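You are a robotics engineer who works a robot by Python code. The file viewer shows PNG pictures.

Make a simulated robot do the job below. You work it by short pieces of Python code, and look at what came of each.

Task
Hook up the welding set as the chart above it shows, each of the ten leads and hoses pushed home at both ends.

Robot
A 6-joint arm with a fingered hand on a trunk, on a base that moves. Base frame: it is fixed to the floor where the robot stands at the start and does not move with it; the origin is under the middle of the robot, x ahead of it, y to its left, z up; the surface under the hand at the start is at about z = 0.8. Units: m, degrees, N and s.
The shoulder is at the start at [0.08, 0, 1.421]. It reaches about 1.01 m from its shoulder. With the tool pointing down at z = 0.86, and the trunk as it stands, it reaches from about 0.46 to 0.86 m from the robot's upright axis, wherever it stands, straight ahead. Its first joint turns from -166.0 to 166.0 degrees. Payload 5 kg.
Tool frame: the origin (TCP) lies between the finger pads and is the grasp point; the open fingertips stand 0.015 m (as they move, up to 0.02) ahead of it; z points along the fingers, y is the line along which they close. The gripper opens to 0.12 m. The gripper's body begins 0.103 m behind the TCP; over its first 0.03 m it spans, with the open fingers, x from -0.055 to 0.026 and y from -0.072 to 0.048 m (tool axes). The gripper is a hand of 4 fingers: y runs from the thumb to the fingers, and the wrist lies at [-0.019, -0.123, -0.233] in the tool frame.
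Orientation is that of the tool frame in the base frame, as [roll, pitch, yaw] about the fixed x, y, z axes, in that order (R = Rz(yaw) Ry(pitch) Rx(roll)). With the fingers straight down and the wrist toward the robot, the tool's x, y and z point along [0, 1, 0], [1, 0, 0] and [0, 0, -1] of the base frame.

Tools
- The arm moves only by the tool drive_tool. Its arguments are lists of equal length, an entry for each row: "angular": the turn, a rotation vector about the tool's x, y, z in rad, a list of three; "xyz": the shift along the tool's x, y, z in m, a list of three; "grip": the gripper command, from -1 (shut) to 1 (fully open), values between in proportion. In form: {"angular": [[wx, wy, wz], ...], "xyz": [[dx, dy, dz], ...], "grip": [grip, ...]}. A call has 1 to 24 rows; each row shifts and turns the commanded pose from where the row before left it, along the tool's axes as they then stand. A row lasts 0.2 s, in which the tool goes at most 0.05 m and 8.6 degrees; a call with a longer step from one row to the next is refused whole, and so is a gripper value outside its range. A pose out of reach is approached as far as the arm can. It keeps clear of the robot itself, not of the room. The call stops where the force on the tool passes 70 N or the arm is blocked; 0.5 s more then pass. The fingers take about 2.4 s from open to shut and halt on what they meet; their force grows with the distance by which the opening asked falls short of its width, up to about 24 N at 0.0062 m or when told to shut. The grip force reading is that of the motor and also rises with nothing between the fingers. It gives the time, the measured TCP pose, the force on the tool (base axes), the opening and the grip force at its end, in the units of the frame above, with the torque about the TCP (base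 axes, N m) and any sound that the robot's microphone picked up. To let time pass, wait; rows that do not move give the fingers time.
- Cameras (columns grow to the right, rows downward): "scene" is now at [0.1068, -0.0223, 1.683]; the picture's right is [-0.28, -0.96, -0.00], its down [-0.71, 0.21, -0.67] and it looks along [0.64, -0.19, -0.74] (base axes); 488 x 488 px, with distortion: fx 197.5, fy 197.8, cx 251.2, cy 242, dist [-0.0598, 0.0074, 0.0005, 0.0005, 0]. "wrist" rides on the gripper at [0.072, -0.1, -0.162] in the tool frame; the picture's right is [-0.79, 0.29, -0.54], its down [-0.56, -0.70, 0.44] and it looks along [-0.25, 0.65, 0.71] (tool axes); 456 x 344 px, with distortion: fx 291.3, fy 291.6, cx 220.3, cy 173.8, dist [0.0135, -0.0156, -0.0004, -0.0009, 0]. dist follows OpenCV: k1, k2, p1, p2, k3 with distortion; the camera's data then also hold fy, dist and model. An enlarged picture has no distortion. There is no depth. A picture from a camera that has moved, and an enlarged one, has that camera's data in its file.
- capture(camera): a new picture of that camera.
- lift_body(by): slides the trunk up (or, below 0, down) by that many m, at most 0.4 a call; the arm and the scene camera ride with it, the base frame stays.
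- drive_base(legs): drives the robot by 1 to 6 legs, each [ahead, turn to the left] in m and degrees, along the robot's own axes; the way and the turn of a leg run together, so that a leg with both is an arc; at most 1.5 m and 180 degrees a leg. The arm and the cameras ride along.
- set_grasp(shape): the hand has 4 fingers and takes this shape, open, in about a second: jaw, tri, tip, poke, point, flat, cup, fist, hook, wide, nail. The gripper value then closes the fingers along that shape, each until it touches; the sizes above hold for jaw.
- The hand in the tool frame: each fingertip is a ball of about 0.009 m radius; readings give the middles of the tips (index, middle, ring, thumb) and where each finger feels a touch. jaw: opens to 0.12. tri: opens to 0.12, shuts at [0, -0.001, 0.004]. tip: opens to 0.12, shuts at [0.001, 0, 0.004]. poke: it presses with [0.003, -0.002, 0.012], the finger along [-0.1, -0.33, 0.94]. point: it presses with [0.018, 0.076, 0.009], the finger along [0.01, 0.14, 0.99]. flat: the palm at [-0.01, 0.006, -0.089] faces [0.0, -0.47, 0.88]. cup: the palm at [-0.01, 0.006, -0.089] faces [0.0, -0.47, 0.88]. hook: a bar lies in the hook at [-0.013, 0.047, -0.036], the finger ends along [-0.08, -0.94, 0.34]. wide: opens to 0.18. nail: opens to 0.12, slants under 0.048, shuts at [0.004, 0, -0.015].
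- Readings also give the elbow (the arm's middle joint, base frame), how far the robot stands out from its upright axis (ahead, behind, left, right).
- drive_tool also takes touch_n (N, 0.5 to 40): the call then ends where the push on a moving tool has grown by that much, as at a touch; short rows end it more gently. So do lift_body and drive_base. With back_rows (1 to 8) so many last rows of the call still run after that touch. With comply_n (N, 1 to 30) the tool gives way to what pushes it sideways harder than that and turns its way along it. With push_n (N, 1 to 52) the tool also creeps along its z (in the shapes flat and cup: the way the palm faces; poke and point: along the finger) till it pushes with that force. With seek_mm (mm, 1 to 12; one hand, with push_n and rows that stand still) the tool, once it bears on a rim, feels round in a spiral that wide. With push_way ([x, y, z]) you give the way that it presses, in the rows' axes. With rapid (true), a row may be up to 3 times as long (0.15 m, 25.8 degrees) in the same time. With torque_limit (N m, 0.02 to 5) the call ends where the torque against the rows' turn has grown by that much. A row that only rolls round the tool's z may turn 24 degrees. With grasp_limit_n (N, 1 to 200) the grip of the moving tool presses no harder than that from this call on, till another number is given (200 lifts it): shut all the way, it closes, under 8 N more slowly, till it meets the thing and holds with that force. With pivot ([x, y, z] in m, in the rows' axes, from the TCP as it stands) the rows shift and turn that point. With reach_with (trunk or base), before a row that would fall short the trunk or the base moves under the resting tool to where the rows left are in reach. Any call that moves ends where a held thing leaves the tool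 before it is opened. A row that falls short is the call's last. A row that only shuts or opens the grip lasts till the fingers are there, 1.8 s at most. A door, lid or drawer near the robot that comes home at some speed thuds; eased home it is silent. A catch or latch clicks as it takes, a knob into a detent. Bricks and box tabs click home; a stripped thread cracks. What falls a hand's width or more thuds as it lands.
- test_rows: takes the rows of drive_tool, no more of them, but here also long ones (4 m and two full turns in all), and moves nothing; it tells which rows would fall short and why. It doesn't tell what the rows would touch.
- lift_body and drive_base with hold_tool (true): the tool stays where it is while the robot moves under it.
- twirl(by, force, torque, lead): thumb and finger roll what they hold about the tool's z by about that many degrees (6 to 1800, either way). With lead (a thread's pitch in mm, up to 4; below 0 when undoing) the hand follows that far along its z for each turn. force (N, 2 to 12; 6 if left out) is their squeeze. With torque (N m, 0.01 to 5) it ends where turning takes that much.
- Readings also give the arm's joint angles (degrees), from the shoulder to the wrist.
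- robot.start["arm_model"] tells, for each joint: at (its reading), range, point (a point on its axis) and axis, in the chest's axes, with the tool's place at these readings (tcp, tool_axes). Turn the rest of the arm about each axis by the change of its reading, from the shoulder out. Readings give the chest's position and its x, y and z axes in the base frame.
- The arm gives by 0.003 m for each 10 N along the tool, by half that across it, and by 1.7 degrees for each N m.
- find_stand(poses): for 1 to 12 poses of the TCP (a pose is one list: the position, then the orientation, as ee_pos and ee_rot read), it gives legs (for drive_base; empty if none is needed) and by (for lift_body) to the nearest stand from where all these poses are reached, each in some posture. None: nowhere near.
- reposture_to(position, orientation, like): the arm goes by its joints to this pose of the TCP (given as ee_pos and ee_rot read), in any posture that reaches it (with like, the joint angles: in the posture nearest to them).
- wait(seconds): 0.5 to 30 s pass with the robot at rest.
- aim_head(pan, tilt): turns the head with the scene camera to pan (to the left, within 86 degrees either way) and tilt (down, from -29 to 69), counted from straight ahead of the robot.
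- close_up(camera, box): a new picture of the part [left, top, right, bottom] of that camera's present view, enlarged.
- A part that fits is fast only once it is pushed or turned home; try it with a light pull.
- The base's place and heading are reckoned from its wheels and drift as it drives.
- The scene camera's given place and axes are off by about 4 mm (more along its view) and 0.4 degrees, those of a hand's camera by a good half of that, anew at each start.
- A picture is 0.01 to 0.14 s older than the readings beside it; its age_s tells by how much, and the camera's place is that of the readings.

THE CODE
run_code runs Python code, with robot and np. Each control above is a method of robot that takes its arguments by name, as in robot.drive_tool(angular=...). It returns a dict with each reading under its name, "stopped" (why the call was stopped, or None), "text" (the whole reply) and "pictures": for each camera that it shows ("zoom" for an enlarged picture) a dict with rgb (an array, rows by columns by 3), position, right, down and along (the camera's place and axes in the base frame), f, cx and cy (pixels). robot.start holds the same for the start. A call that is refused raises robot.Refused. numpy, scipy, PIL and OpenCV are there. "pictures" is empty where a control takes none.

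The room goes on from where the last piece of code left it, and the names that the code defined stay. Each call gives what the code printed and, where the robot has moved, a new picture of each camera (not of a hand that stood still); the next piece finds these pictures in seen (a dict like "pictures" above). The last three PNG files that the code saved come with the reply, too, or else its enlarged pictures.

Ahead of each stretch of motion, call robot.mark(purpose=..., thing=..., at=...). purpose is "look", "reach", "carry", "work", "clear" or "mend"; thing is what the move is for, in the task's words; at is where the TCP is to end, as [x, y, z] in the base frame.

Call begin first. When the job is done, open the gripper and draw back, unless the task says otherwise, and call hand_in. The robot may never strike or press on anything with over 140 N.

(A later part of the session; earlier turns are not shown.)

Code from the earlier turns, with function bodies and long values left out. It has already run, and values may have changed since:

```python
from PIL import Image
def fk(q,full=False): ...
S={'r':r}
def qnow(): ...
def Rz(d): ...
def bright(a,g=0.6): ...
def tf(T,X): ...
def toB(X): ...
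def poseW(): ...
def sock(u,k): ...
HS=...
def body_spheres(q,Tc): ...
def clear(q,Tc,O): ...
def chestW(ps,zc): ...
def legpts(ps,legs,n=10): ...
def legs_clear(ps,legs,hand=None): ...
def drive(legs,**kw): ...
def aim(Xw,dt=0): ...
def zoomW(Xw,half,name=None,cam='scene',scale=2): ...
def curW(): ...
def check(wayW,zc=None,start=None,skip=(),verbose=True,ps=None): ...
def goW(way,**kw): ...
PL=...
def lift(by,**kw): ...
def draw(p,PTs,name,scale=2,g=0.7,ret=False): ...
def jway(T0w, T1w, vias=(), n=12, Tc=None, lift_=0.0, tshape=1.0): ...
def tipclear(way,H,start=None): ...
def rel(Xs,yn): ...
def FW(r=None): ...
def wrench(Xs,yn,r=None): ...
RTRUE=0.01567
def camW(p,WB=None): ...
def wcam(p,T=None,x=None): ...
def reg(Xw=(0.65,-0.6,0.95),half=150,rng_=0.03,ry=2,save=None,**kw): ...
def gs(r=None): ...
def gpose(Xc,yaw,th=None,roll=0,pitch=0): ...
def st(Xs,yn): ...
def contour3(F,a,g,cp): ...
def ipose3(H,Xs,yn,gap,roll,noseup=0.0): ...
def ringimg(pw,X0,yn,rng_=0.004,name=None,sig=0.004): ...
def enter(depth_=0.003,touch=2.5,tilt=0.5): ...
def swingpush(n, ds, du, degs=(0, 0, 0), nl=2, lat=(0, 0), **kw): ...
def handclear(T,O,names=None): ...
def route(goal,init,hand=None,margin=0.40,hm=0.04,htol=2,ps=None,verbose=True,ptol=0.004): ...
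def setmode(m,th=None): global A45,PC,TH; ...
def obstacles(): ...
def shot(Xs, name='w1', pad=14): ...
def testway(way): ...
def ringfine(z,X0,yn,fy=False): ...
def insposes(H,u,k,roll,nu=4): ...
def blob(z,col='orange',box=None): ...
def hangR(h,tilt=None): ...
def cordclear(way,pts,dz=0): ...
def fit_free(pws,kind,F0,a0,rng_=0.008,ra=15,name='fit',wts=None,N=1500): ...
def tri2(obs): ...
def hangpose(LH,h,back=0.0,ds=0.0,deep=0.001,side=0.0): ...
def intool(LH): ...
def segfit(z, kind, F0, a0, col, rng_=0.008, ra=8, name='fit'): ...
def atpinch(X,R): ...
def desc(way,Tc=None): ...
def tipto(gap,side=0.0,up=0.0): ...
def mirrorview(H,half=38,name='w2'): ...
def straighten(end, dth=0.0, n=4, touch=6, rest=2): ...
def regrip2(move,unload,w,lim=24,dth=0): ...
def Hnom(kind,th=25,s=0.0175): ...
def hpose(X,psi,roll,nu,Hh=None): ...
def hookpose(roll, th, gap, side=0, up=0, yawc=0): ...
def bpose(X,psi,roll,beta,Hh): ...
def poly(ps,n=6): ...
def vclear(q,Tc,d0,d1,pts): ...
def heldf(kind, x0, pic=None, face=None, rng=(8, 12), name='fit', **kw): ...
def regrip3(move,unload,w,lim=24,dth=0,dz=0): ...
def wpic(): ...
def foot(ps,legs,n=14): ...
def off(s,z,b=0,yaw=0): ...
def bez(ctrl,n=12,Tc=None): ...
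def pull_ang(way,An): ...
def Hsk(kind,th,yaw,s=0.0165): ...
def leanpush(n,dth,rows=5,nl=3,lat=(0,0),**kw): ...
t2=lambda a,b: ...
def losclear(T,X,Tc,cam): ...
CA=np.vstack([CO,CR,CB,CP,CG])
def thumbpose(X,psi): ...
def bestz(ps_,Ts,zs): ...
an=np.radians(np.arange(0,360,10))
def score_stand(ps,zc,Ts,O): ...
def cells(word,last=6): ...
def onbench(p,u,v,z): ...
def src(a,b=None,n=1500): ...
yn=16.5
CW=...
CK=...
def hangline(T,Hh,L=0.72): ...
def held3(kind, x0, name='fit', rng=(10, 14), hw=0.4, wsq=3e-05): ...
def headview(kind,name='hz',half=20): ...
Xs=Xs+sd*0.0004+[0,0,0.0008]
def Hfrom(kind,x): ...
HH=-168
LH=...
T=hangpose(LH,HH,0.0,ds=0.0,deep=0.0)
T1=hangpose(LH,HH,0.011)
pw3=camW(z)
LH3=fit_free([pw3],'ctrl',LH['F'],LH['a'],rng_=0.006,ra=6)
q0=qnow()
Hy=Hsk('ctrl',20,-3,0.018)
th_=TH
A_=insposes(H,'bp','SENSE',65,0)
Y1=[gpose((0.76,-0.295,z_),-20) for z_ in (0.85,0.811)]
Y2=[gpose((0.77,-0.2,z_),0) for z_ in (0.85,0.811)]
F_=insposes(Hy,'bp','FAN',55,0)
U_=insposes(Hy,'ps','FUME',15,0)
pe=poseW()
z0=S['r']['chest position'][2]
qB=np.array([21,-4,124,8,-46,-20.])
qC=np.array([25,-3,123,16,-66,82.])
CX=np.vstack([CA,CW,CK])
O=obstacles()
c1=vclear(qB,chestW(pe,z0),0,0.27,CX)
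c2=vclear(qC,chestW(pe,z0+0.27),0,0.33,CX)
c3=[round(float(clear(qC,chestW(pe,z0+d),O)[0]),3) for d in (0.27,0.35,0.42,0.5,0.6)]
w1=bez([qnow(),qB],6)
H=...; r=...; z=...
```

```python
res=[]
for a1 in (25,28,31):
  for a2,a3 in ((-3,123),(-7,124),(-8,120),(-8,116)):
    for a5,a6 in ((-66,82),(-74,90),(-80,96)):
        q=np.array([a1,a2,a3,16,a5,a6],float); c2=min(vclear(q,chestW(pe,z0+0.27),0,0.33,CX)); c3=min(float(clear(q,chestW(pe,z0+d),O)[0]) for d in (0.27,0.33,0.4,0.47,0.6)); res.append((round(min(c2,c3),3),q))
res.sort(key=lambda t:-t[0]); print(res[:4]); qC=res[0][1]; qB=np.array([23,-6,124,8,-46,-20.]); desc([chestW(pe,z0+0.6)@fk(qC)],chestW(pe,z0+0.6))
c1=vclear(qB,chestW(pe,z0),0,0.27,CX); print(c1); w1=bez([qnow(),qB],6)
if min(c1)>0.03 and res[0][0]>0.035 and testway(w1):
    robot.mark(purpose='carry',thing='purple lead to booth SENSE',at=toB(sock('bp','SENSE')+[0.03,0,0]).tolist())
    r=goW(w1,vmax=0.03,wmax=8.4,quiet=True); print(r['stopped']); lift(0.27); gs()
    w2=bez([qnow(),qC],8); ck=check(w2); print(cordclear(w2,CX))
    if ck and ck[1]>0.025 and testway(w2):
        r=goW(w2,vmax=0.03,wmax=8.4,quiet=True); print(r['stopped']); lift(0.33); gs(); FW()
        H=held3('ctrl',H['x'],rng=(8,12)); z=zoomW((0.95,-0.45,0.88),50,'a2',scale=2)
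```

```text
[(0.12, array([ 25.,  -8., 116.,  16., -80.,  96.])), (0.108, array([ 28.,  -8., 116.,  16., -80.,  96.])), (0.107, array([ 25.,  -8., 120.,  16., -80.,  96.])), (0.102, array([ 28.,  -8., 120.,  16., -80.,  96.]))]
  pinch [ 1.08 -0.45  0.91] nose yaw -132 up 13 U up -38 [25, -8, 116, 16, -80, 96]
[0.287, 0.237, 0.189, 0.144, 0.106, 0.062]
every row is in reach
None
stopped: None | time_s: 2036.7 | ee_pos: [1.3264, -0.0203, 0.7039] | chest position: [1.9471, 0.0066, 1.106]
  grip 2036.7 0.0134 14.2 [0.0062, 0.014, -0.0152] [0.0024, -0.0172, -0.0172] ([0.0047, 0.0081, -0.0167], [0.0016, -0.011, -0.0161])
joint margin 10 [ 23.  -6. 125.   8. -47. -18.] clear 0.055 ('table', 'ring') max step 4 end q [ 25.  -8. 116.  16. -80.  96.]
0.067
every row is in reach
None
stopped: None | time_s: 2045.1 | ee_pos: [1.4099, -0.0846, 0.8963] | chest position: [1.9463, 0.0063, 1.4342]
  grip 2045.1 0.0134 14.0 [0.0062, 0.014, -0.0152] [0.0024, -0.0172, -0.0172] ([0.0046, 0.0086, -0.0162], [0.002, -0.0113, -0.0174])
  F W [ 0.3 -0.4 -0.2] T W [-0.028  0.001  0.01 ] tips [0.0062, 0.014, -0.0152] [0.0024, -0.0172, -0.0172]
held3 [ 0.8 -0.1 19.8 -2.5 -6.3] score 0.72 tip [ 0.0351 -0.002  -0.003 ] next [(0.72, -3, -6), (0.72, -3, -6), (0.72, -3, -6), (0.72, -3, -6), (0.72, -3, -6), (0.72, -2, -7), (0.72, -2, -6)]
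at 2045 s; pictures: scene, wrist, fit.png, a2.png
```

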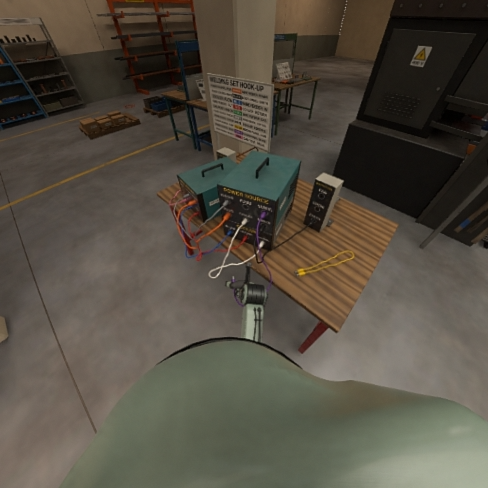

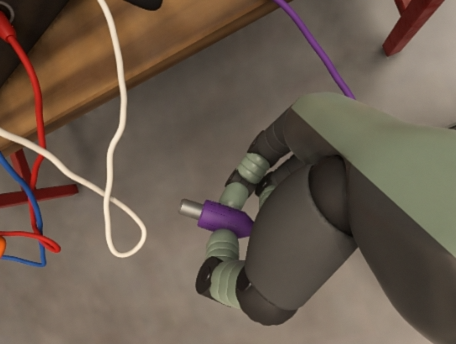

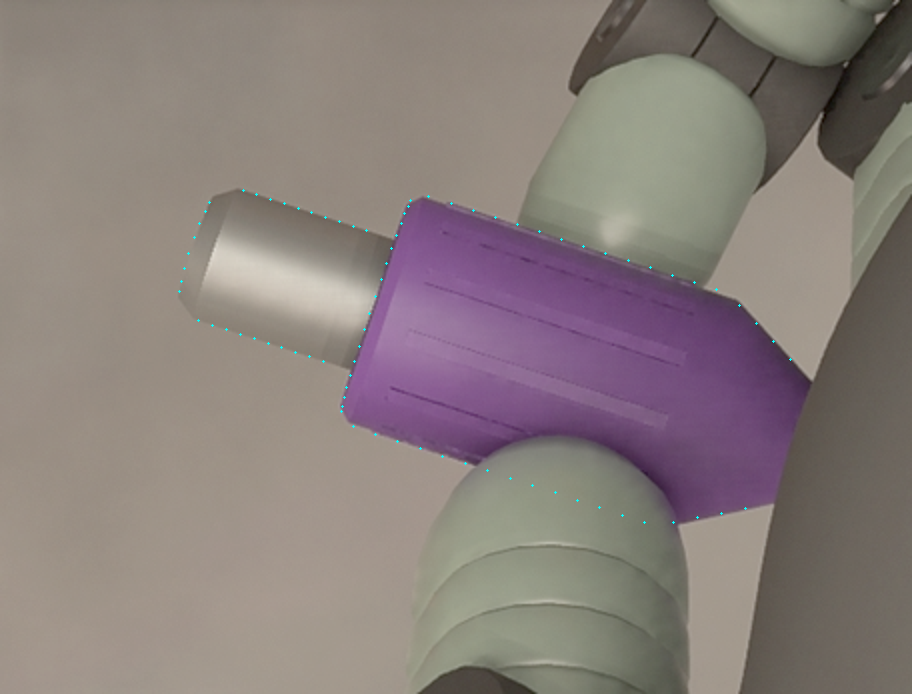

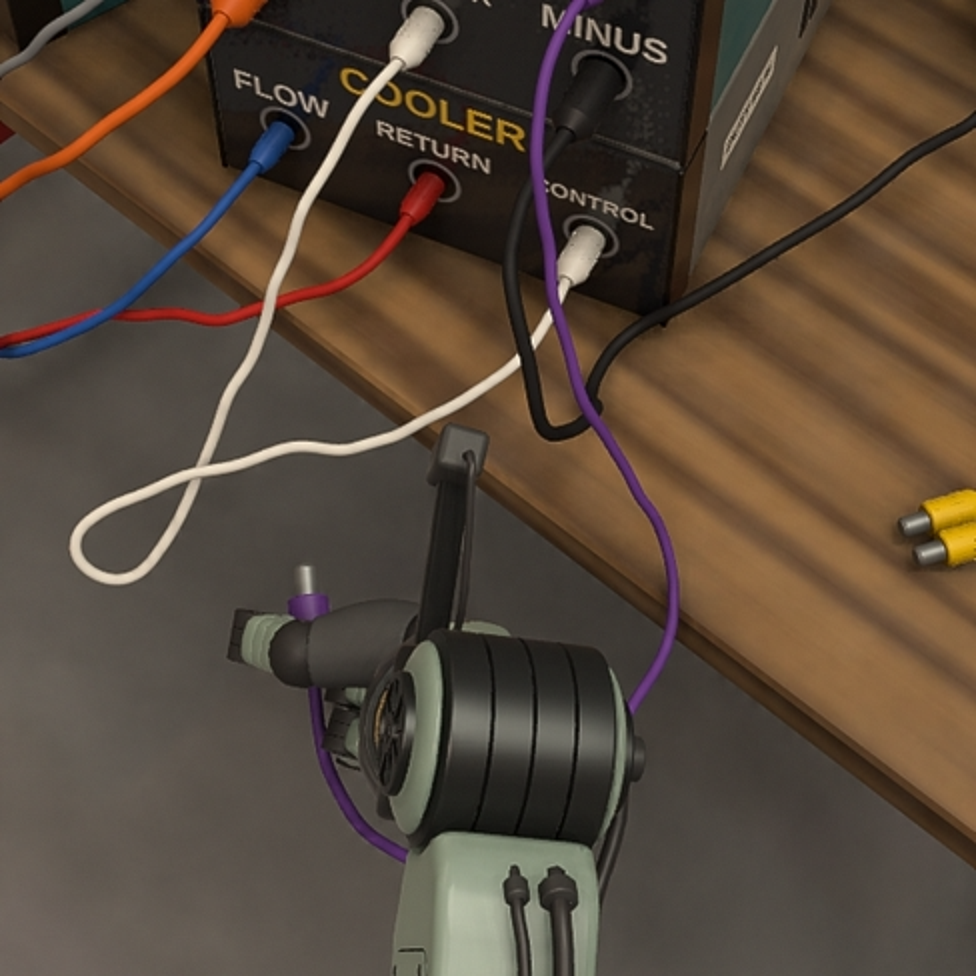

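```python
ps0=poseW(); zc=S['r']['chest position'][2]; qD=np.array([40,12,118,14,-80,104.]); way=bez([qnow(),[25,2,124,16,-74,98],qD],7); desc(way[::2]); ck=check(way)
CU=poly([(0.82,-0.518,1.075),(0.88,-0.49,1.04),(0.94,-0.44,0.96),(1.0,-0.37,0.88),(1.08,-0.32,0.82)]); print('cord',cordclear(way,CU))
X_,R_=body_spheres(qD,chestW(np.array([0,0,0.]),zc)); Lg=route((1.245,-0.13,-143),[[0,-20],[0.2,-8]],hand=(X_,R_),margin=0.34,htol=4,ptol=0.01); ps=legpts(ps0,Lg,1)[-1]; desc([chestW(ps,zc)@fk(qD)],chestW(ps,zc))
if ck and ck[0]>3 and ck[1]>0.03 and testway(way) and legs_clear(ps0,Lg,(X_,R_))[1]>0.03:
    r=goW(way,vmax=0.035,wmax=8,quiet=True); print(r['stopped']); FW(r); drive(Lg); gs(); FW()
    aim((0.55,-0.42,0.95)); reg((0.6,-0.5,0.95),half=110,rng_=0.04,ry=3,save='reg')
```

```text
pinch [ 1.05 -0.47  0.95] nose yaw -131 up 20 U up -38 [26, -5, 118, 16, -79, 96]
  pinch [ 0.99 -0.48  1.02] nose yaw -135 up 29 U up -35 [28, 1, 120, 16, -77, 98]
  pinch [ 0.92 -0.46  1.08] nose yaw -142 up 33 U up -33 [33, 6, 120, 15, -78, 101]
  pinch [ 0.85 -0.41  1.11] nose yaw -152 up 34 U up -32 [40, 12, 118, 14, -80, 104]
joint margin 14 [ 30.   3. 121.  15. -77. 100.] clear 0.075 ('plug ps SENSE', 'idx') max step 2 end q [ 40.  12. 118.  14. -80. 104.]
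cord 0.02
[[-0.001, -27.1], [0.196, -2.8]] end [   1.252   -0.137 -146.994] floor/hand clear [0.352 0.116]
  pinch [ 0.57 -0.19  1.11] nose yaw 178 up 34 U up -32 [40, 12, 118, 14, -80, 104]
every row is in reach
None
  F W [1.5 0.6 0.2] T W [ 0.021 -0.008  0.02 ] tips [0.0062, 0.014, -0.0152] [0.0024, -0.0172, -0.0172]
stopped: None | time_s: 2051.3 | ee_pos: [1.2201, 0.4766, 1.1053] | force: [0.2, -0.1, -0.5] | robot x, y, heading: [1.7535, 0.0418, 168.5]
  W [   1.2477   -0.1325 -148.0944]
  grip 2051.3 0.0126 14.5 [0.0052, 0.0141, -0.0146] [0.0024, -0.0172, -0.0172] ([0.0048, 0.0081, -0.0153], [0.0016, -0.0108, -0.0169])
  F W [ 0.2  0.1 -0.5] T W [ 0.021 -0.008  0.02 ] tips [0.0052, 0.0141, -0.0146] [0.0024, -0.0172, -0.0172]
register [-0.003  -0.0018  0.4058] score 0.572
  at [   1.2445   -0.1336 -147.5886]
at 2053 s; pictures: scene, wrist, reg.png
```

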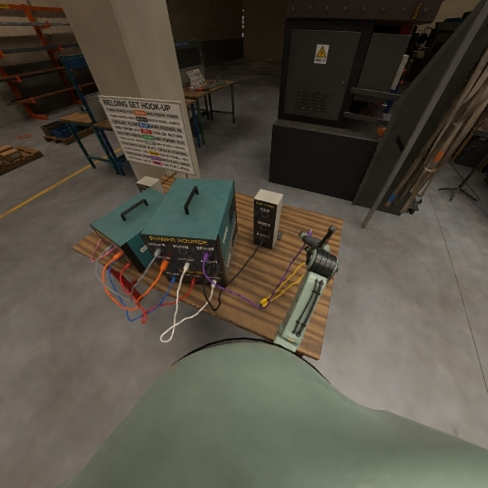

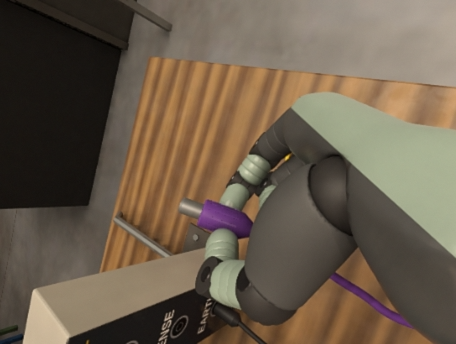

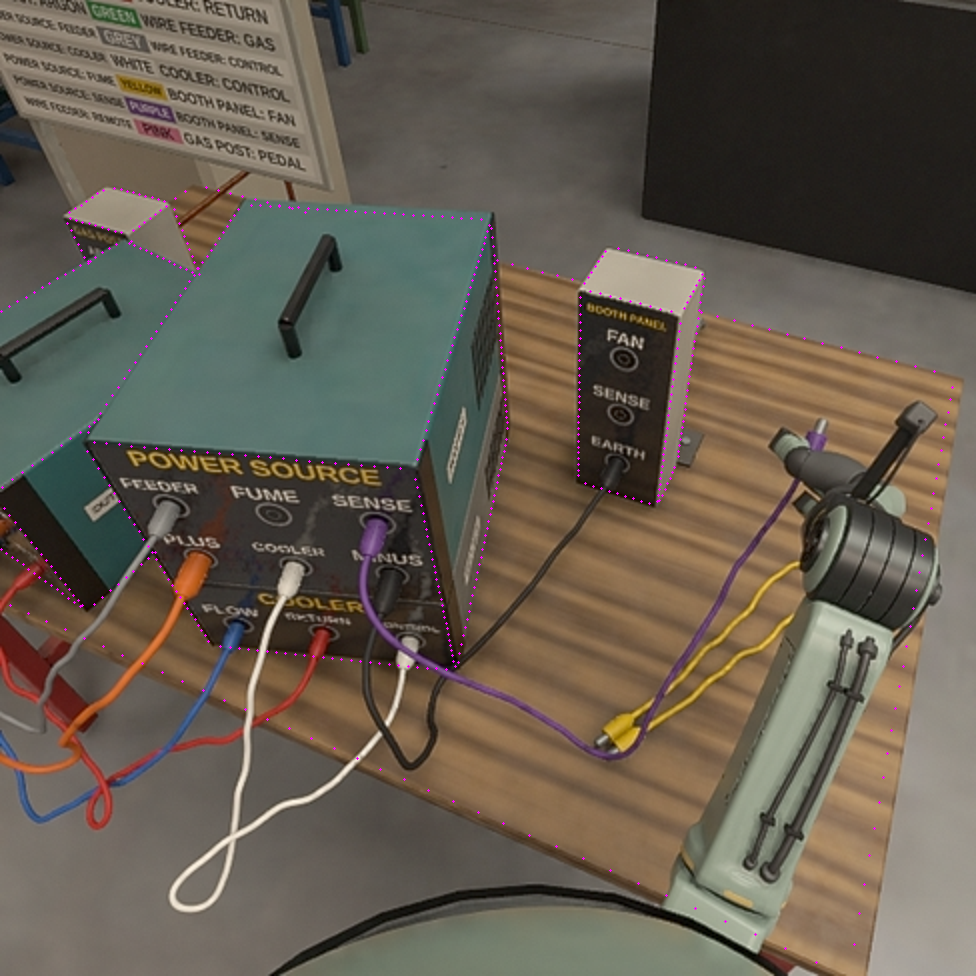

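```python
def sightA(kind,rng_=0.008,rng=(8,12),sig=0.004):
    global H,Xs
    z=shot(Xs); X,sc=ringimg(camW(z),Xs,yn,rng_,sig=sig)
    if sc>0.3:
        Xf=ringfine(z,X,yn,True); Xs=Xf if np.linalg.norm(Xf-X)<0.005 else X
    H=held3(kind,H['x'],name=None,rng=rng); ring_=tf(np.linalg.inv(curW()),Xs+np.outer(np.cos(an),Rz(yn)[:,1])*RTRUE+np.outer(np.sin(an),[0,0,RTRUE])); p=wcam(z,np.eye(4))
    draw(p,[contour3(H['F'],H['a'],PL[kind],p['position'])[0],ring_],'fit',g=0.6); print('  th_eff %.0f'%(TH-H['x'][4])); return rel(Xs,yn)
H=held3('ctrl',H['x'],name=None,rng=(8,12)); yn=0.0; n_=Rz(yn)[:,0]; sd=Rz(yn)[:,1]; Xs=sock('bp','SENSE'); S['roll']=65
Tg=ipose3(H,Xs,yn,0.04,65,2); way=jway(curW(),Tg,vias=[(0.57,-0.36,1.0)],n=8); ck=check(way); tipclear(way,H); ok=testway(way)
if ck and ck[0]>3 and ck[1]>0.012 and ok:
    r=goW(way,vmax=0.03,wmax=6,quiet=True); print(r['stopped'],r['time_s']); gs(); FW(r)
    sightA('ctrl',rng_=0.01); print('  off model',(Rz(-yn)@(Xs-sock('bp','SENSE'))*1000).round(1)); Xs1=Xs.copy(); headview('ctrl')
```

```text
held3 [ 0.5 -0.2 19.2 -0.7 -5.4] score 0.74 tip [ 0.0352 -0.0012 -0.0031] next [(0.74, -1, -5), (0.73, -1, -5), (0.73, -1, -5), (0.73, -1, -5), (0.73, -1, -5), (0.73, -1, -5), (0.73, -1, -5)]
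joint margin 17 [ 39.  12. 118.  14. -80. 105.] clear 0.037 ('plug bp EARTH', 'idx') max step 6 end q [ 21.  29.  76.  20. -81. 122.]
tip clear 0.041 bp 29 / 30
every row is in reach
None 2055.3
  grip 2055.3 0.0116 13.7 [0.0054, 0.0128, -0.0147] [0.0023, -0.0193, -0.0173] ([0.005, 0.006, -0.0149], [0.0013, -0.0113, -0.016])
  F W [0.2 0.6 0. ] T W [-0.029 -0.028  0.02 ] tips [0.0054, 0.0128, -0.0147] [0.0023, -0.0193, -0.0173]
ring [ 0.4409 -0.406   0.9575] shift (out,side,up) mm [ 6.3 -1.5 -1.7] score 1.00
ringfine [ 0.4412 -0.4056  0.9582] shift (out,side,up) [0.3 0.3 0.7] yaw -0.2 n 120 rms 0.17
held3 [ 1.8 -0.1 19.5 -2.1 -5.4] score 0.70 tip [ 0.035  -0.0021 -0.0022] next [(0.7, -2, -5), (0.7, -2, -5), (0.7, -2, -5), (0.7, -2, -5), (0.7, -2, -5), (0.7, -2, -5), (0.7, -2, -5)]
  th_eff 22
tip gap/side/up mm [33.9 -0.3  2.3] axis side/up deg [1.6 2.2]
  off model [ 6.6 -1.1 -1. ]
at 2055 s; pictures: scene, wrist, fit.png, hz.png
```

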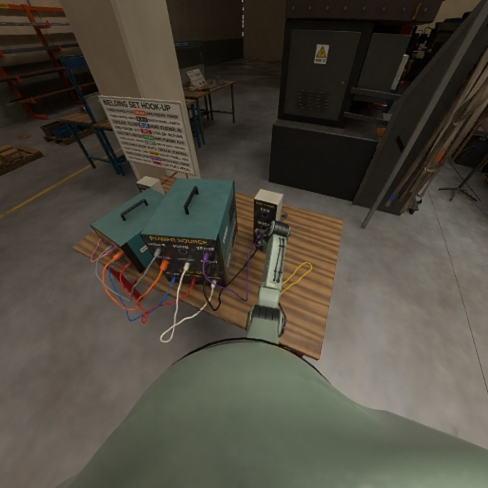

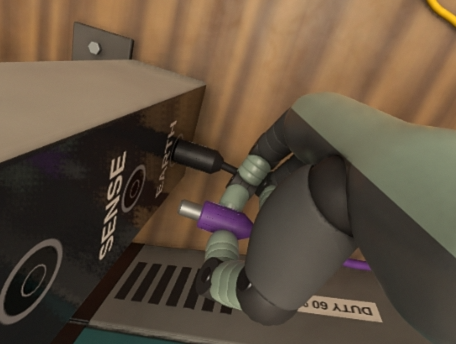

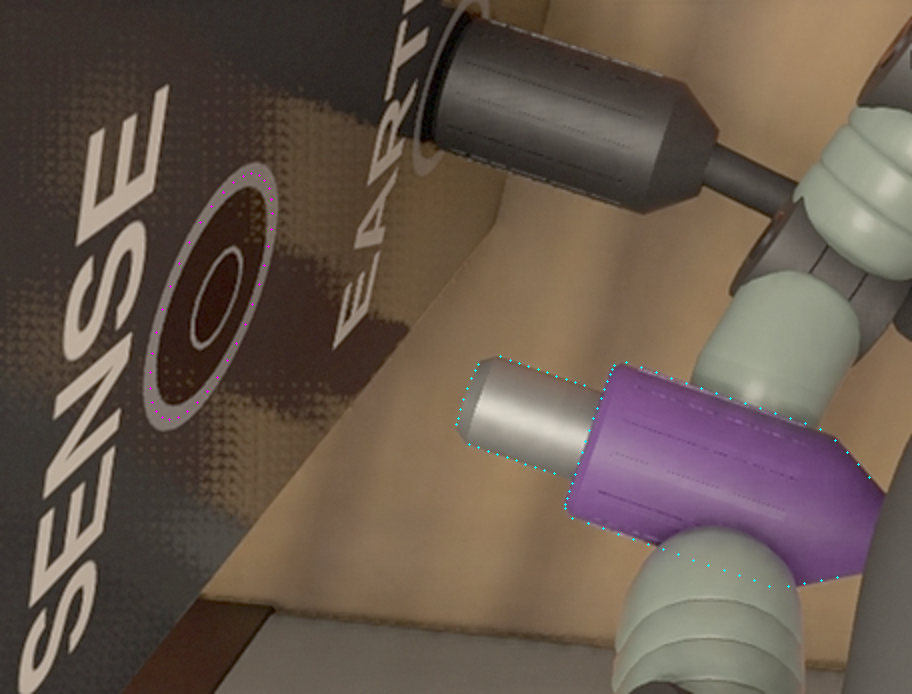

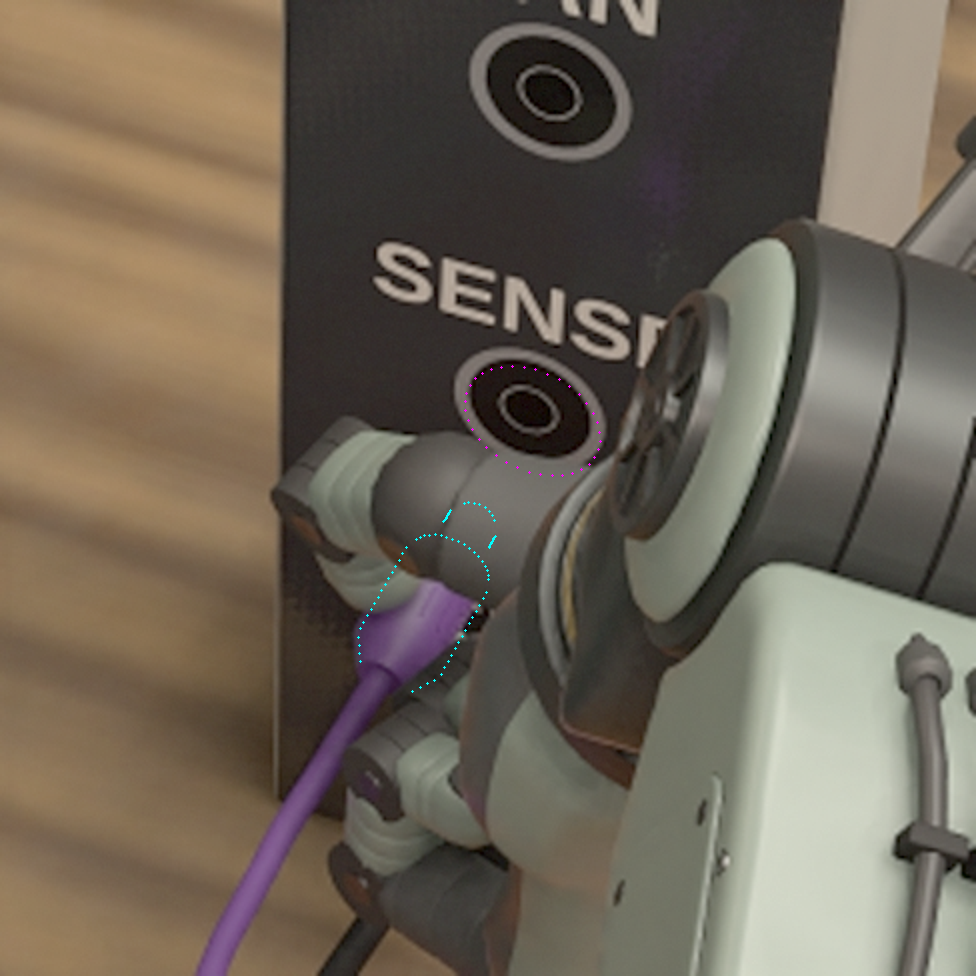

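```python
def approach(kind,thing,nu=1.5,gap=0.005,auto=True):
    global H,Xs
    T=ipose3(H,Xs,yn,gap,S['roll'],nu); ck=check([T]); X1=Xs.copy(); tip1=H['tip'].copy()
    if not(ck and ck[0]>2 and ck[1]>0.002): print('NOT MOVED'); return
    r=goW([T],vmax=0.012,wmax=4,quiet=True,nmin=3); print(r['stopped']); gs()
    t=sightA(kind,rng_=0.003,rng=(5,7),sig=0.003); dX=Rz(-yn)@(Xs-X1); dH=np.linalg.norm(H['tip']-tip1); print('  ring moved',(dX*1000).round(1),'tip moved %.1f'%(dH*1000))
    if np.linalg.norm(dX)>0.003: Xs=X1
    else: Xs=(Xs+X1)/2
    if auto and dH<0.002:
        robot.mark(purpose='work',thing=thing,at=toB(ipose3(H,Xs,yn,-0.015,S['roll'],0)[:3,3]).tolist())
        enter(0.005,touch=2.5); rel(Xs,yn); z=shot(Xs); Image.fromarray(bright(z['rgb'],0.6)).resize((912,688),Image.BICUBIC).save('z.png')
    headview(kind)
approach('ctrl','purple plug into booth SENSE')
```

```text
joint margin 35 [ 21.  32.  72.  20. -80. 122.] clear 0.031 ('plug bp EARTH', 'idx') max step 5 end q [ 22.  34.  67.  20. -79. 121.]
None
  grip 2056.6 0.0116 14.4 [0.0054, 0.0128, -0.0147] [0.0023, -0.0193, -0.0173] ([0.0047, 0.0068, -0.015], [0.0019, -0.0106, -0.0169])
ring [ 0.4404 -0.4081  0.9592] shift (out,side,up) mm [-0.8 -2.5  1. ] score 0.93
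ringfine [ 0.4402 -0.4088  0.9582] shift (out,side,up) [-0.2 -0.7 -1. ] yaw -0.2 n 102 rms 0.26
held3 [ 1.  -0.4 19.4 -1.1 -7.2] score 0.74 tip [ 0.0345 -0.0016 -0.0015] next [(0.74, -1, -7), (0.74, -1, -7), (0.74, -1, -7), (0.74, -1, -7), (0.74, -1, -7), (0.74, -1, -7), (0.74, -1, -7)]
  th_eff 24
tip gap/side/up mm [ 5.9 -0.8 -2.1] axis side/up deg [-0.1 -0.9]
  ring moved [-1.  -3.1 -0. ] tip moved 1.0
enter: stopped in row 5: the force on the tool changed by as much a 2058.1
  F(out,side,up) [ 0.3 -0.4 -0.6] M [-0.037  0.017 -0.016] pinch [33.4 -0.2  2.2] camgap 0.026 heard None
tip gap/side/up mm [-1.1  0.5  0.8] axis side/up deg [-0.1 -0.8]
at 2058 s; pictures: scene, wrist, fit.png, z.png, hz.png
```

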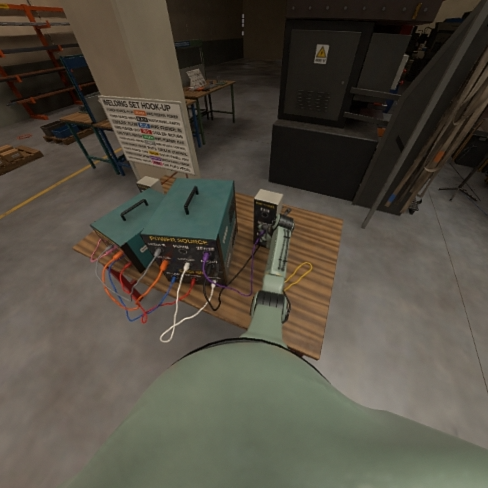

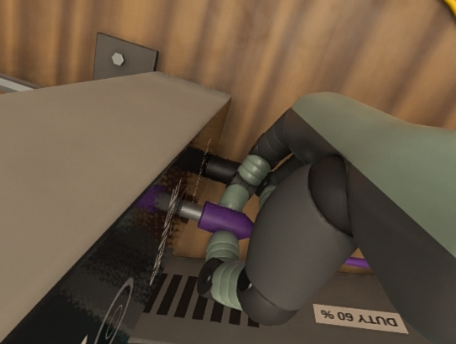

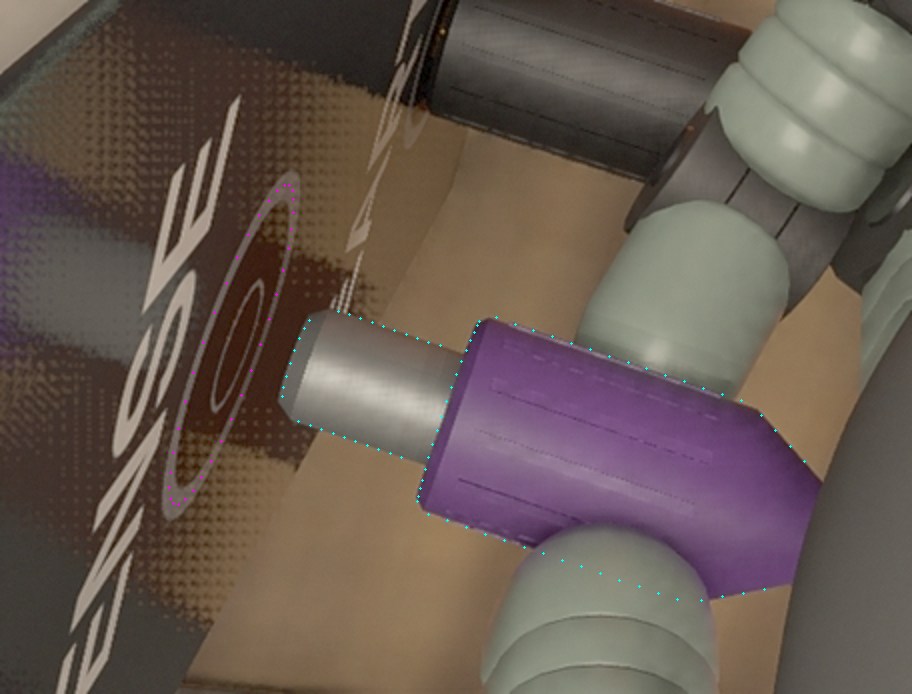

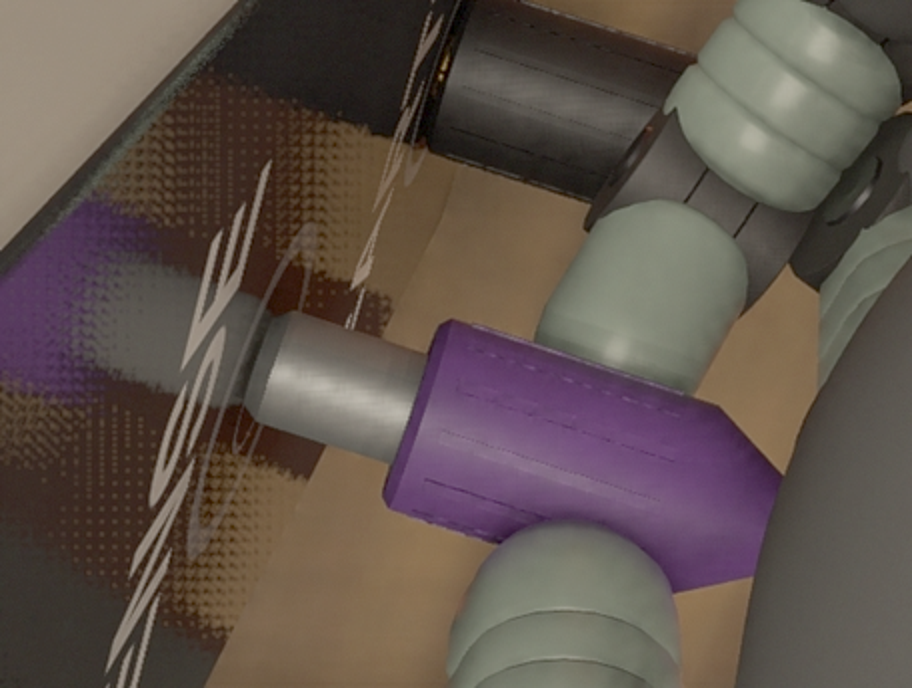

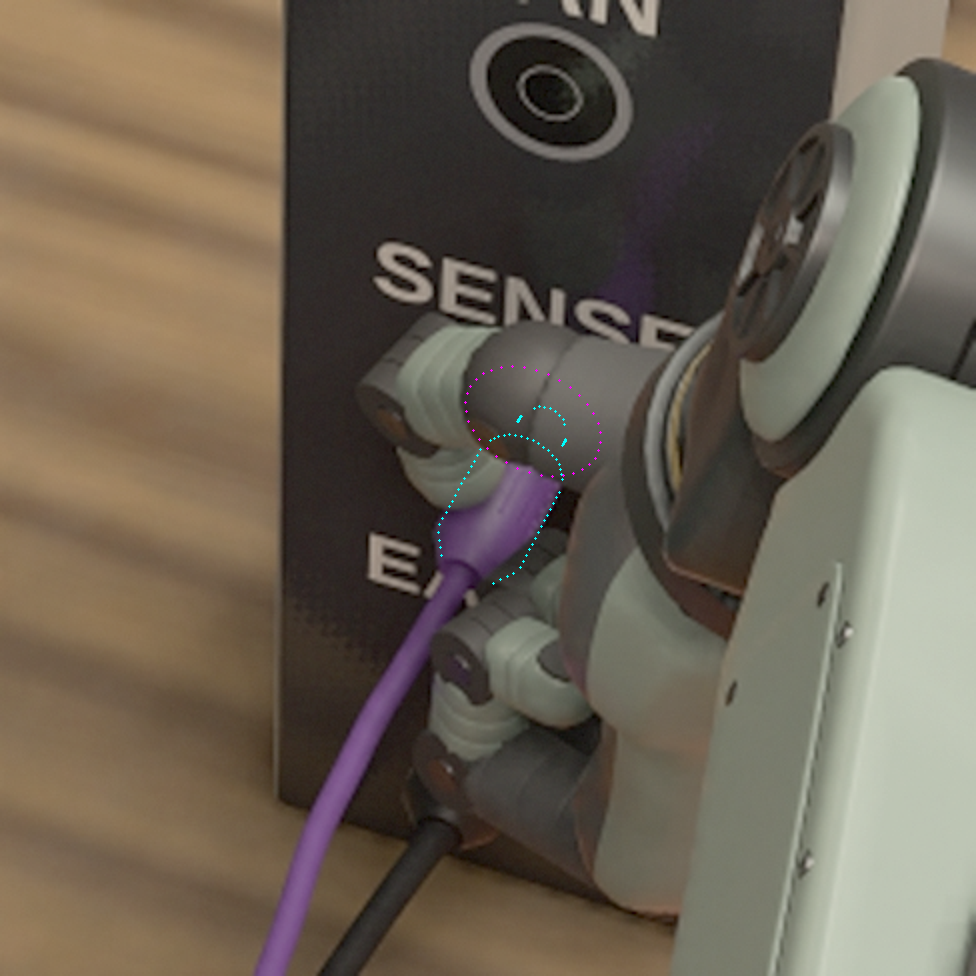

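```python
Xs=np.array([0.4402,-0.4085,0.9595]); Tw=curW(); t=Rz(-yn)@(tf(Tw,H['tip'])-Xs); M=Tw[:3,:3].T@Rz(yn); print(t)
rows=[M@[0.0025,-t[1]*0.3,-t[2]*0.3],M@[0,-t[1]*0.7,-t[2]*0.7],np.zeros(3),M@[-0.004,0,0],M@[-0.004,0,0],np.zeros(3)]
r=robot.drive_tool(angular=[[0,0,0]]*6,xyz=[v.tolist() for v in rows],grip=[-1]*6,touch_n=2.5); S['r']=r; print(r['stopped']); st(Xs,yn); rel(Xs,yn)
z=shot(Xs); Image.fromarray(bright(z['rgb'],0.6)).resize((912,688),Image.BICUBIC).save('z.png')
```

```text
[ 0.0009  0.0059 -0.0002]
stopped in row 5: the force on the tool changed by as much as was asked; the commanded pose now lies on the row's line, as far along as the tool got
  F(out,side,up) [-0.5  0.2 -0.4] M [-0.     0.009 -0.01 ] pinch [34.7 -1.5  1.6] camgap 0.027 heard None
tip gap/side/up mm [-0.2 -0.3 -0.4] axis side/up deg [-0.3 -0.8]
at 2060 s; pictures: scene, wrist, z.png
```

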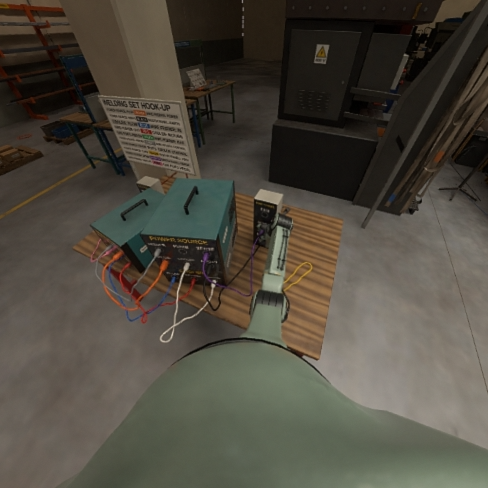

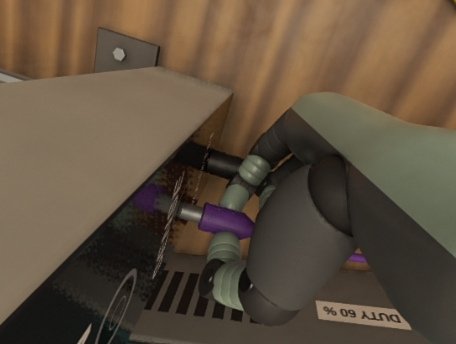

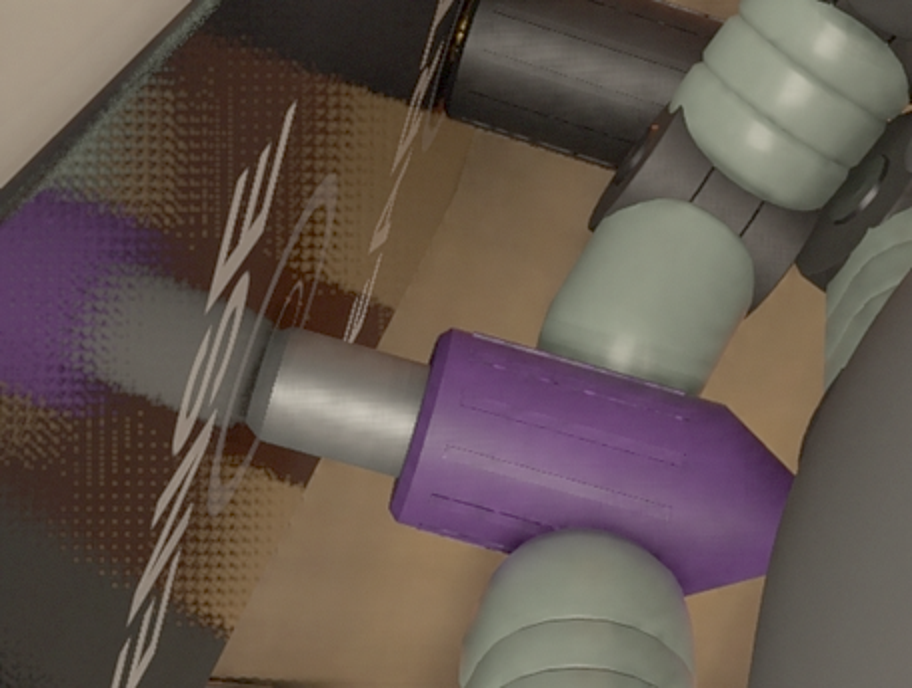

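```python
Xo=Xs.copy(); t=sightA('ctrl',rng_=0.005,rng=(5,7),sig=0.004); print(Xs,Xs1,Xo); Tw=curW(); cv=Rz(-yn)@(tf(Tw,HS[12,:3])-Xs); v=cv[1:]/np.linalg.norm(cv[1:]); print('view dir',v,'along view %.1f across %.1f'%(t[1:]@v*1000,t[1:]@[v[1],-v[0]]*1000))
headview('ctrl',half=14)
```

```text
ring [ 0.4425 -0.4069  0.9603] shift (out,side,up) mm [2.3 1.6 0.8] score 0.64
ringfine [ 0.4424 -0.4074  0.9593] shift (out,side,up) [-0.1 -0.6 -1. ] yaw -0.1 n 83 rms 0.47
held3 [ 2.1 -0.1 19.4 -4.5 -7.4] score 0.74 tip [ 0.0335 -0.0034 -0.001 ] next [(0.74, -4, -7), (0.73, -4, -7), (0.73, -4, -7), (0.73, -4, -7), (0.73, -4, -8), (0.72, -7, -4), (0.72, -7, -4)]
  th_eff 24
tip gap/side/up mm [-0.2 -3.4  1.4] axis side/up deg [-1.8  2. ]
[ 0.4424 -0.4074  0.9593] [ 0.4412 -0.4056  0.9582] [ 0.4402 -0.4085  0.9595]
view dir [0.537  0.8436] along view -0.6 across -3.6
at 2060 s; pictures: fit.png, hz.png
```

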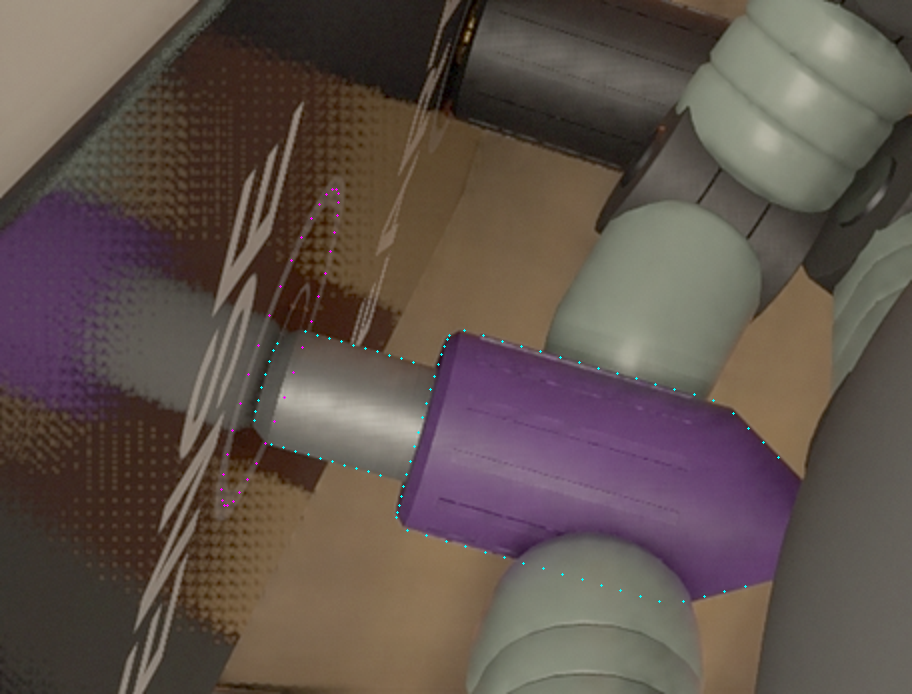

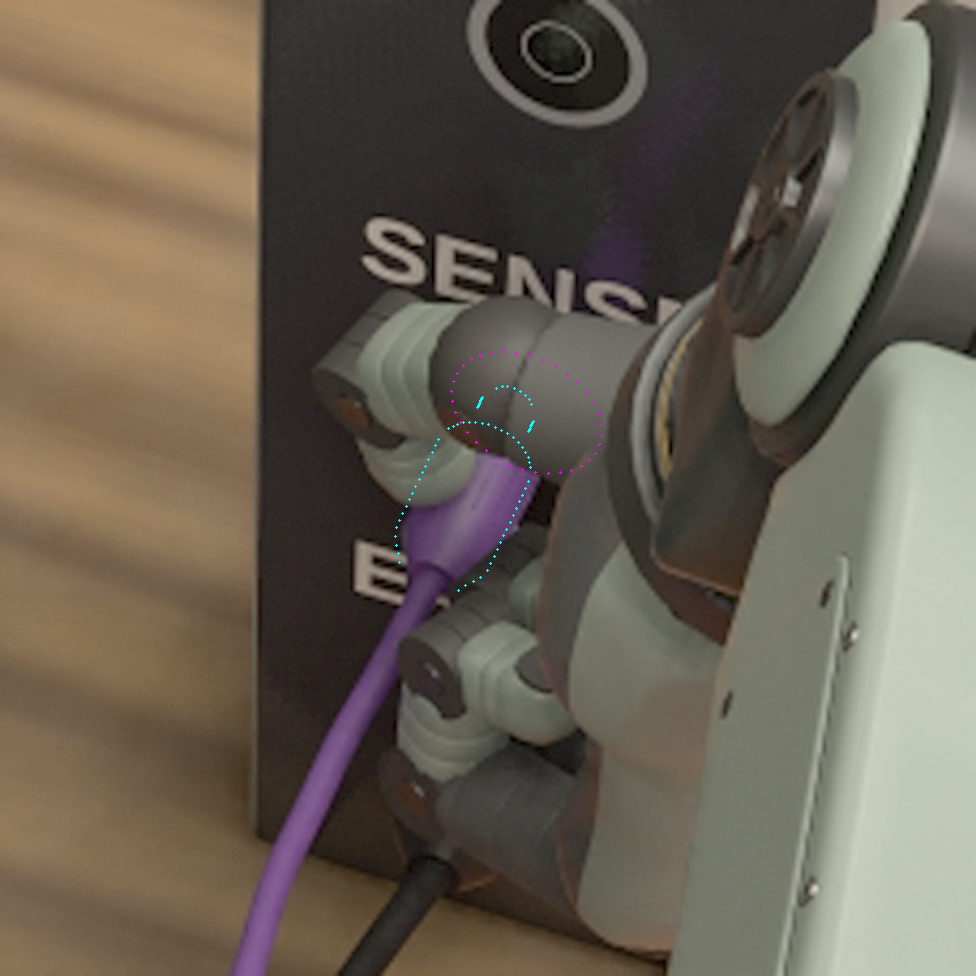

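```python
def across():
    t=sightA('ctrl' if H['kind']=='ctrl' else H['kind'],rng_=0.003,rng=(4,5),sig=0.003); cv=Rz(-yn)@(tf(curW(),HS[12,:3])-Xs); v=cv[1:]/np.linalg.norm(cv[1:]); w=np.array([v[1],-v[0]]); print('  along %.1f across %.1f'%(t[1:]@v*1000,t[1:]@w*1000)); return t,v,w
M=curW()[:3,:3].T@Rz(yn); w=np.array([v[1],-v[0]])
r=robot.drive_tool(angular=[[0,0,0]]*4,xyz=[(M@[0.0025,0,0]).tolist(),(M@np.r_[0,w*0.0032]).tolist(),[0,0,0],[0,0,0]],grip=[-1]*4); S['r']=r
t,v,w=across()
if abs(t[1:]@w)<0.0022:
    c=-w*(t[1:]@w)-v*np.clip(t[1:]@v,-0.003,0.003)*0.5; M=curW()[:3,:3].T@Rz(yn)
    rows=[M@np.r_[0,c],M@[-0.0045,0,0],M@[-0.004,0,0],np.zeros(3)]
    r=robot.drive_tool(angular=[[0,0,0]]*4,xyz=[x.tolist() for x in rows],grip=[-1]*4,touch_n=3); S['r']=r; print(r['stopped']); st(Xs,yn); rel(Xs,yn)
    z=shot(Xs); Image.fromarray(bright(z['rgb'],0.6)).resize((912,688),Image.BICUBIC).save('z.png')
```

```text
ring [ 0.441  -0.407   0.9585] shift (out,side,up) mm [-1.4  0.4 -0.8] score 0.85
ringfine [ 0.4408 -0.4076  0.9577] shift (out,side,up) [-0.2 -0.7 -0.8] yaw -0.1 n 98 rms 0.31
held3 [ 1.3  0.8 20.  -5.8 -5.9] score 0.70 tip [ 0.0344 -0.005  -0.0025] next [(0.69, -5, -7), (0.69, -5, -7), (0.68, -5, -8), (0.68, -5, -8), (0.68, -5, -8), (0.68, -5, -8), (0.67, -4, -9)]
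  th_eff 23
tip gap/side/up mm [2.7 0.2 3.2] axis side/up deg [-1.  4.]
  along 2.8 across -1.6
stopped in row 4: the force on the tool changed by as much as was asked; the commanded pose now lies on the row's line, as far along as the tool got
  F(out,side,up) [ 0.8 -0.3  0.4] M [-0.009 -0.034  0.003] pinch [30.3 -1.1 -1.2] camgap 0.023 heard None
tip gap/side/up mm [-3.6 -0.7  0.1] axis side/up deg [-1.2  4.1]
at 2062 s; pictures: scene, wrist, fit.png, z.png
```

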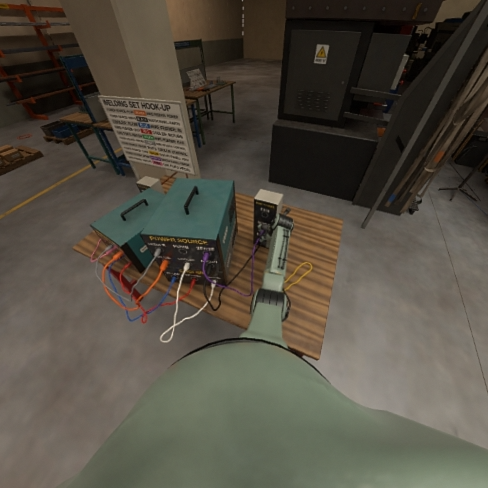

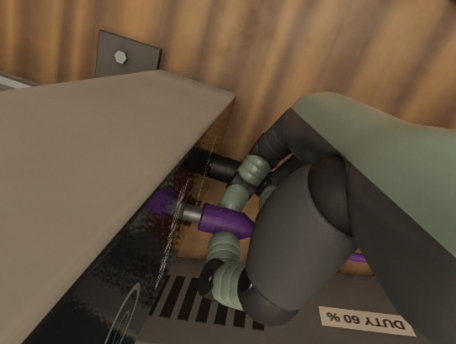

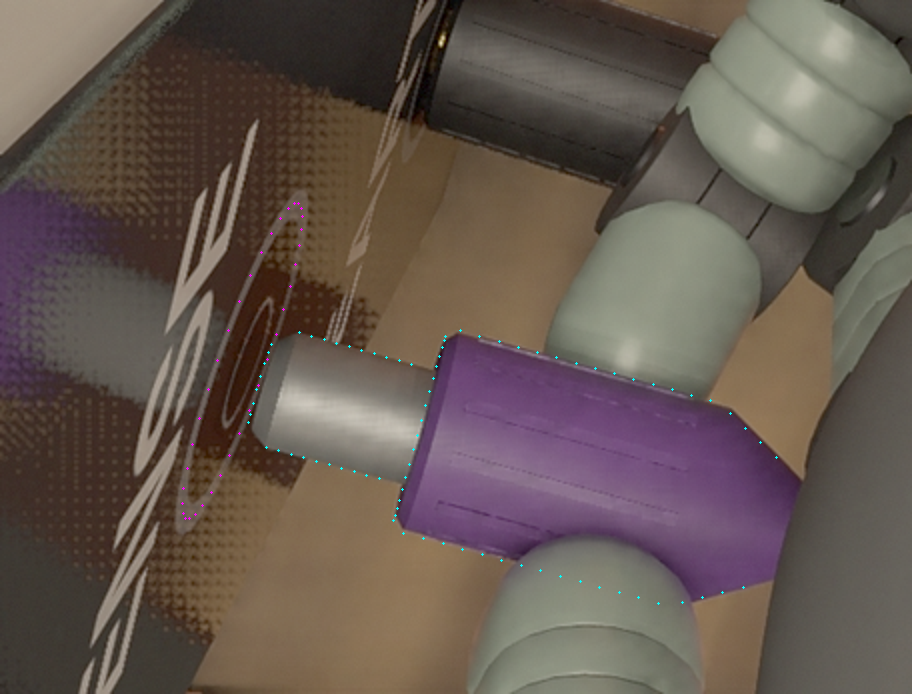

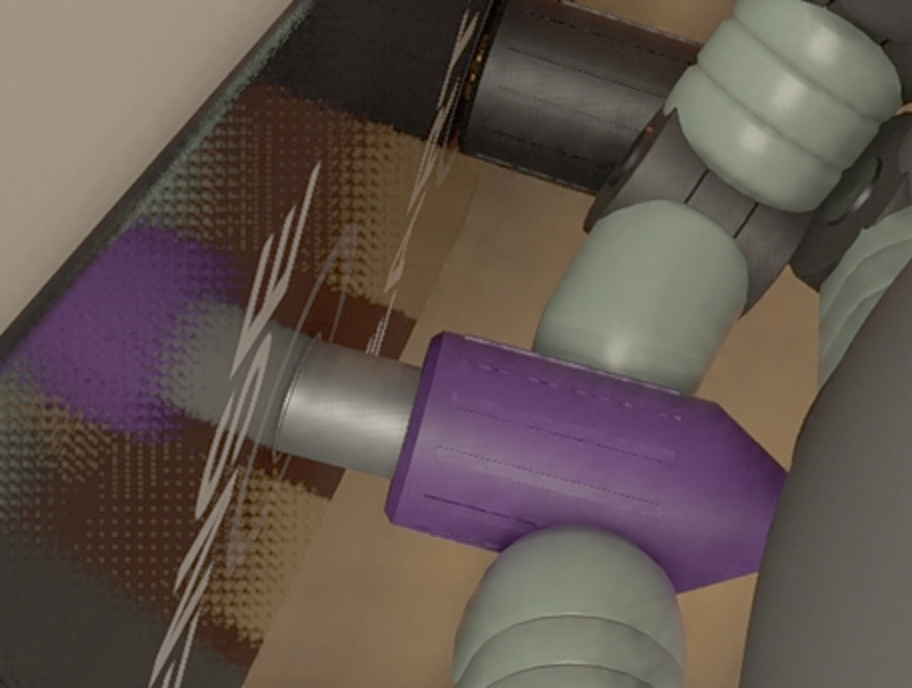

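```python
def seat(kind,ds=0,du=0,n=20,light=9):
    r=swingpush(light,ds,du,degs=(0,0,2,-2,0),nl=3); gs()
    r=robot.drive_tool(angular=[[0,0,0]]*2,xyz=[[0,0,0]]*2,grip=[-1]*2,grasp_limit_n=24); S['r']=r; gs(); st(Xs,yn); F,M=wrench(Xs,yn)
    if r['fingertips'][0][0]<0.01 and np.abs(M[1:]).max()<0.13:
        r=swingpush(n,np.clip(M[2]*20,-2,2),np.clip(-M[1]*20,-2,2),degs=(0,0,2,-2,-2,2,0)); gs()
    print(handclear(curW(),obstacles())); z=shot(Xs); Image.fromarray(bright(z['rgb'],0.6)).resize((912,688),Image.BICUBIC).save('z.png'); return r
r=seat('ctrl',-2,2.5)
```

```text
None 2063.1
  F(out,side,up) [ 4.9 -0.2  0.1] M [-0.009  0.009  0.018] pinch [26.1 -2.2 -1.9] camgap 0.015 heard None
  grip 2063.1 0.0116 13.6 [0.0054, 0.0128, -0.0147] [0.0008, -0.0192, -0.0164] ([0.0037, 0.0069, -0.0147], [0.0008, -0.0118, -0.0165])
  grip 2063.6 0.0116 23.9 [0.0054, 0.0128, -0.0147] [0.0, -0.0179, -0.0171] ([0.004, 0.0066, -0.0159], [0.0008, -0.0121, -0.0157])
  F(out,side,up) [ 4.7 -0.7  0.1] M [-0.051 -0.01  -0.026] pinch [25.7 -2.1 -1.6] camgap 0.014 heard None
   None 2065.2
  F(out,side,up) [18.6 -2.5  1.7] M [-0.088 -0.278 -0.086] pinch [22.7 -1.7 -0.7] camgap 0.012 heard None
  grip 2065.2 0.0117 24.7 [0.0101, 0.0122, -0.0154] [-0.0009, -0.018, -0.0181] ([0.0085, 0.0071, -0.0152], [0.0003, -0.0108, -0.0173])
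{'bp': 0.02, 'plug bp EARTH': 0.028}
at 2065 s; pictures: scene, wrist, z.png
```

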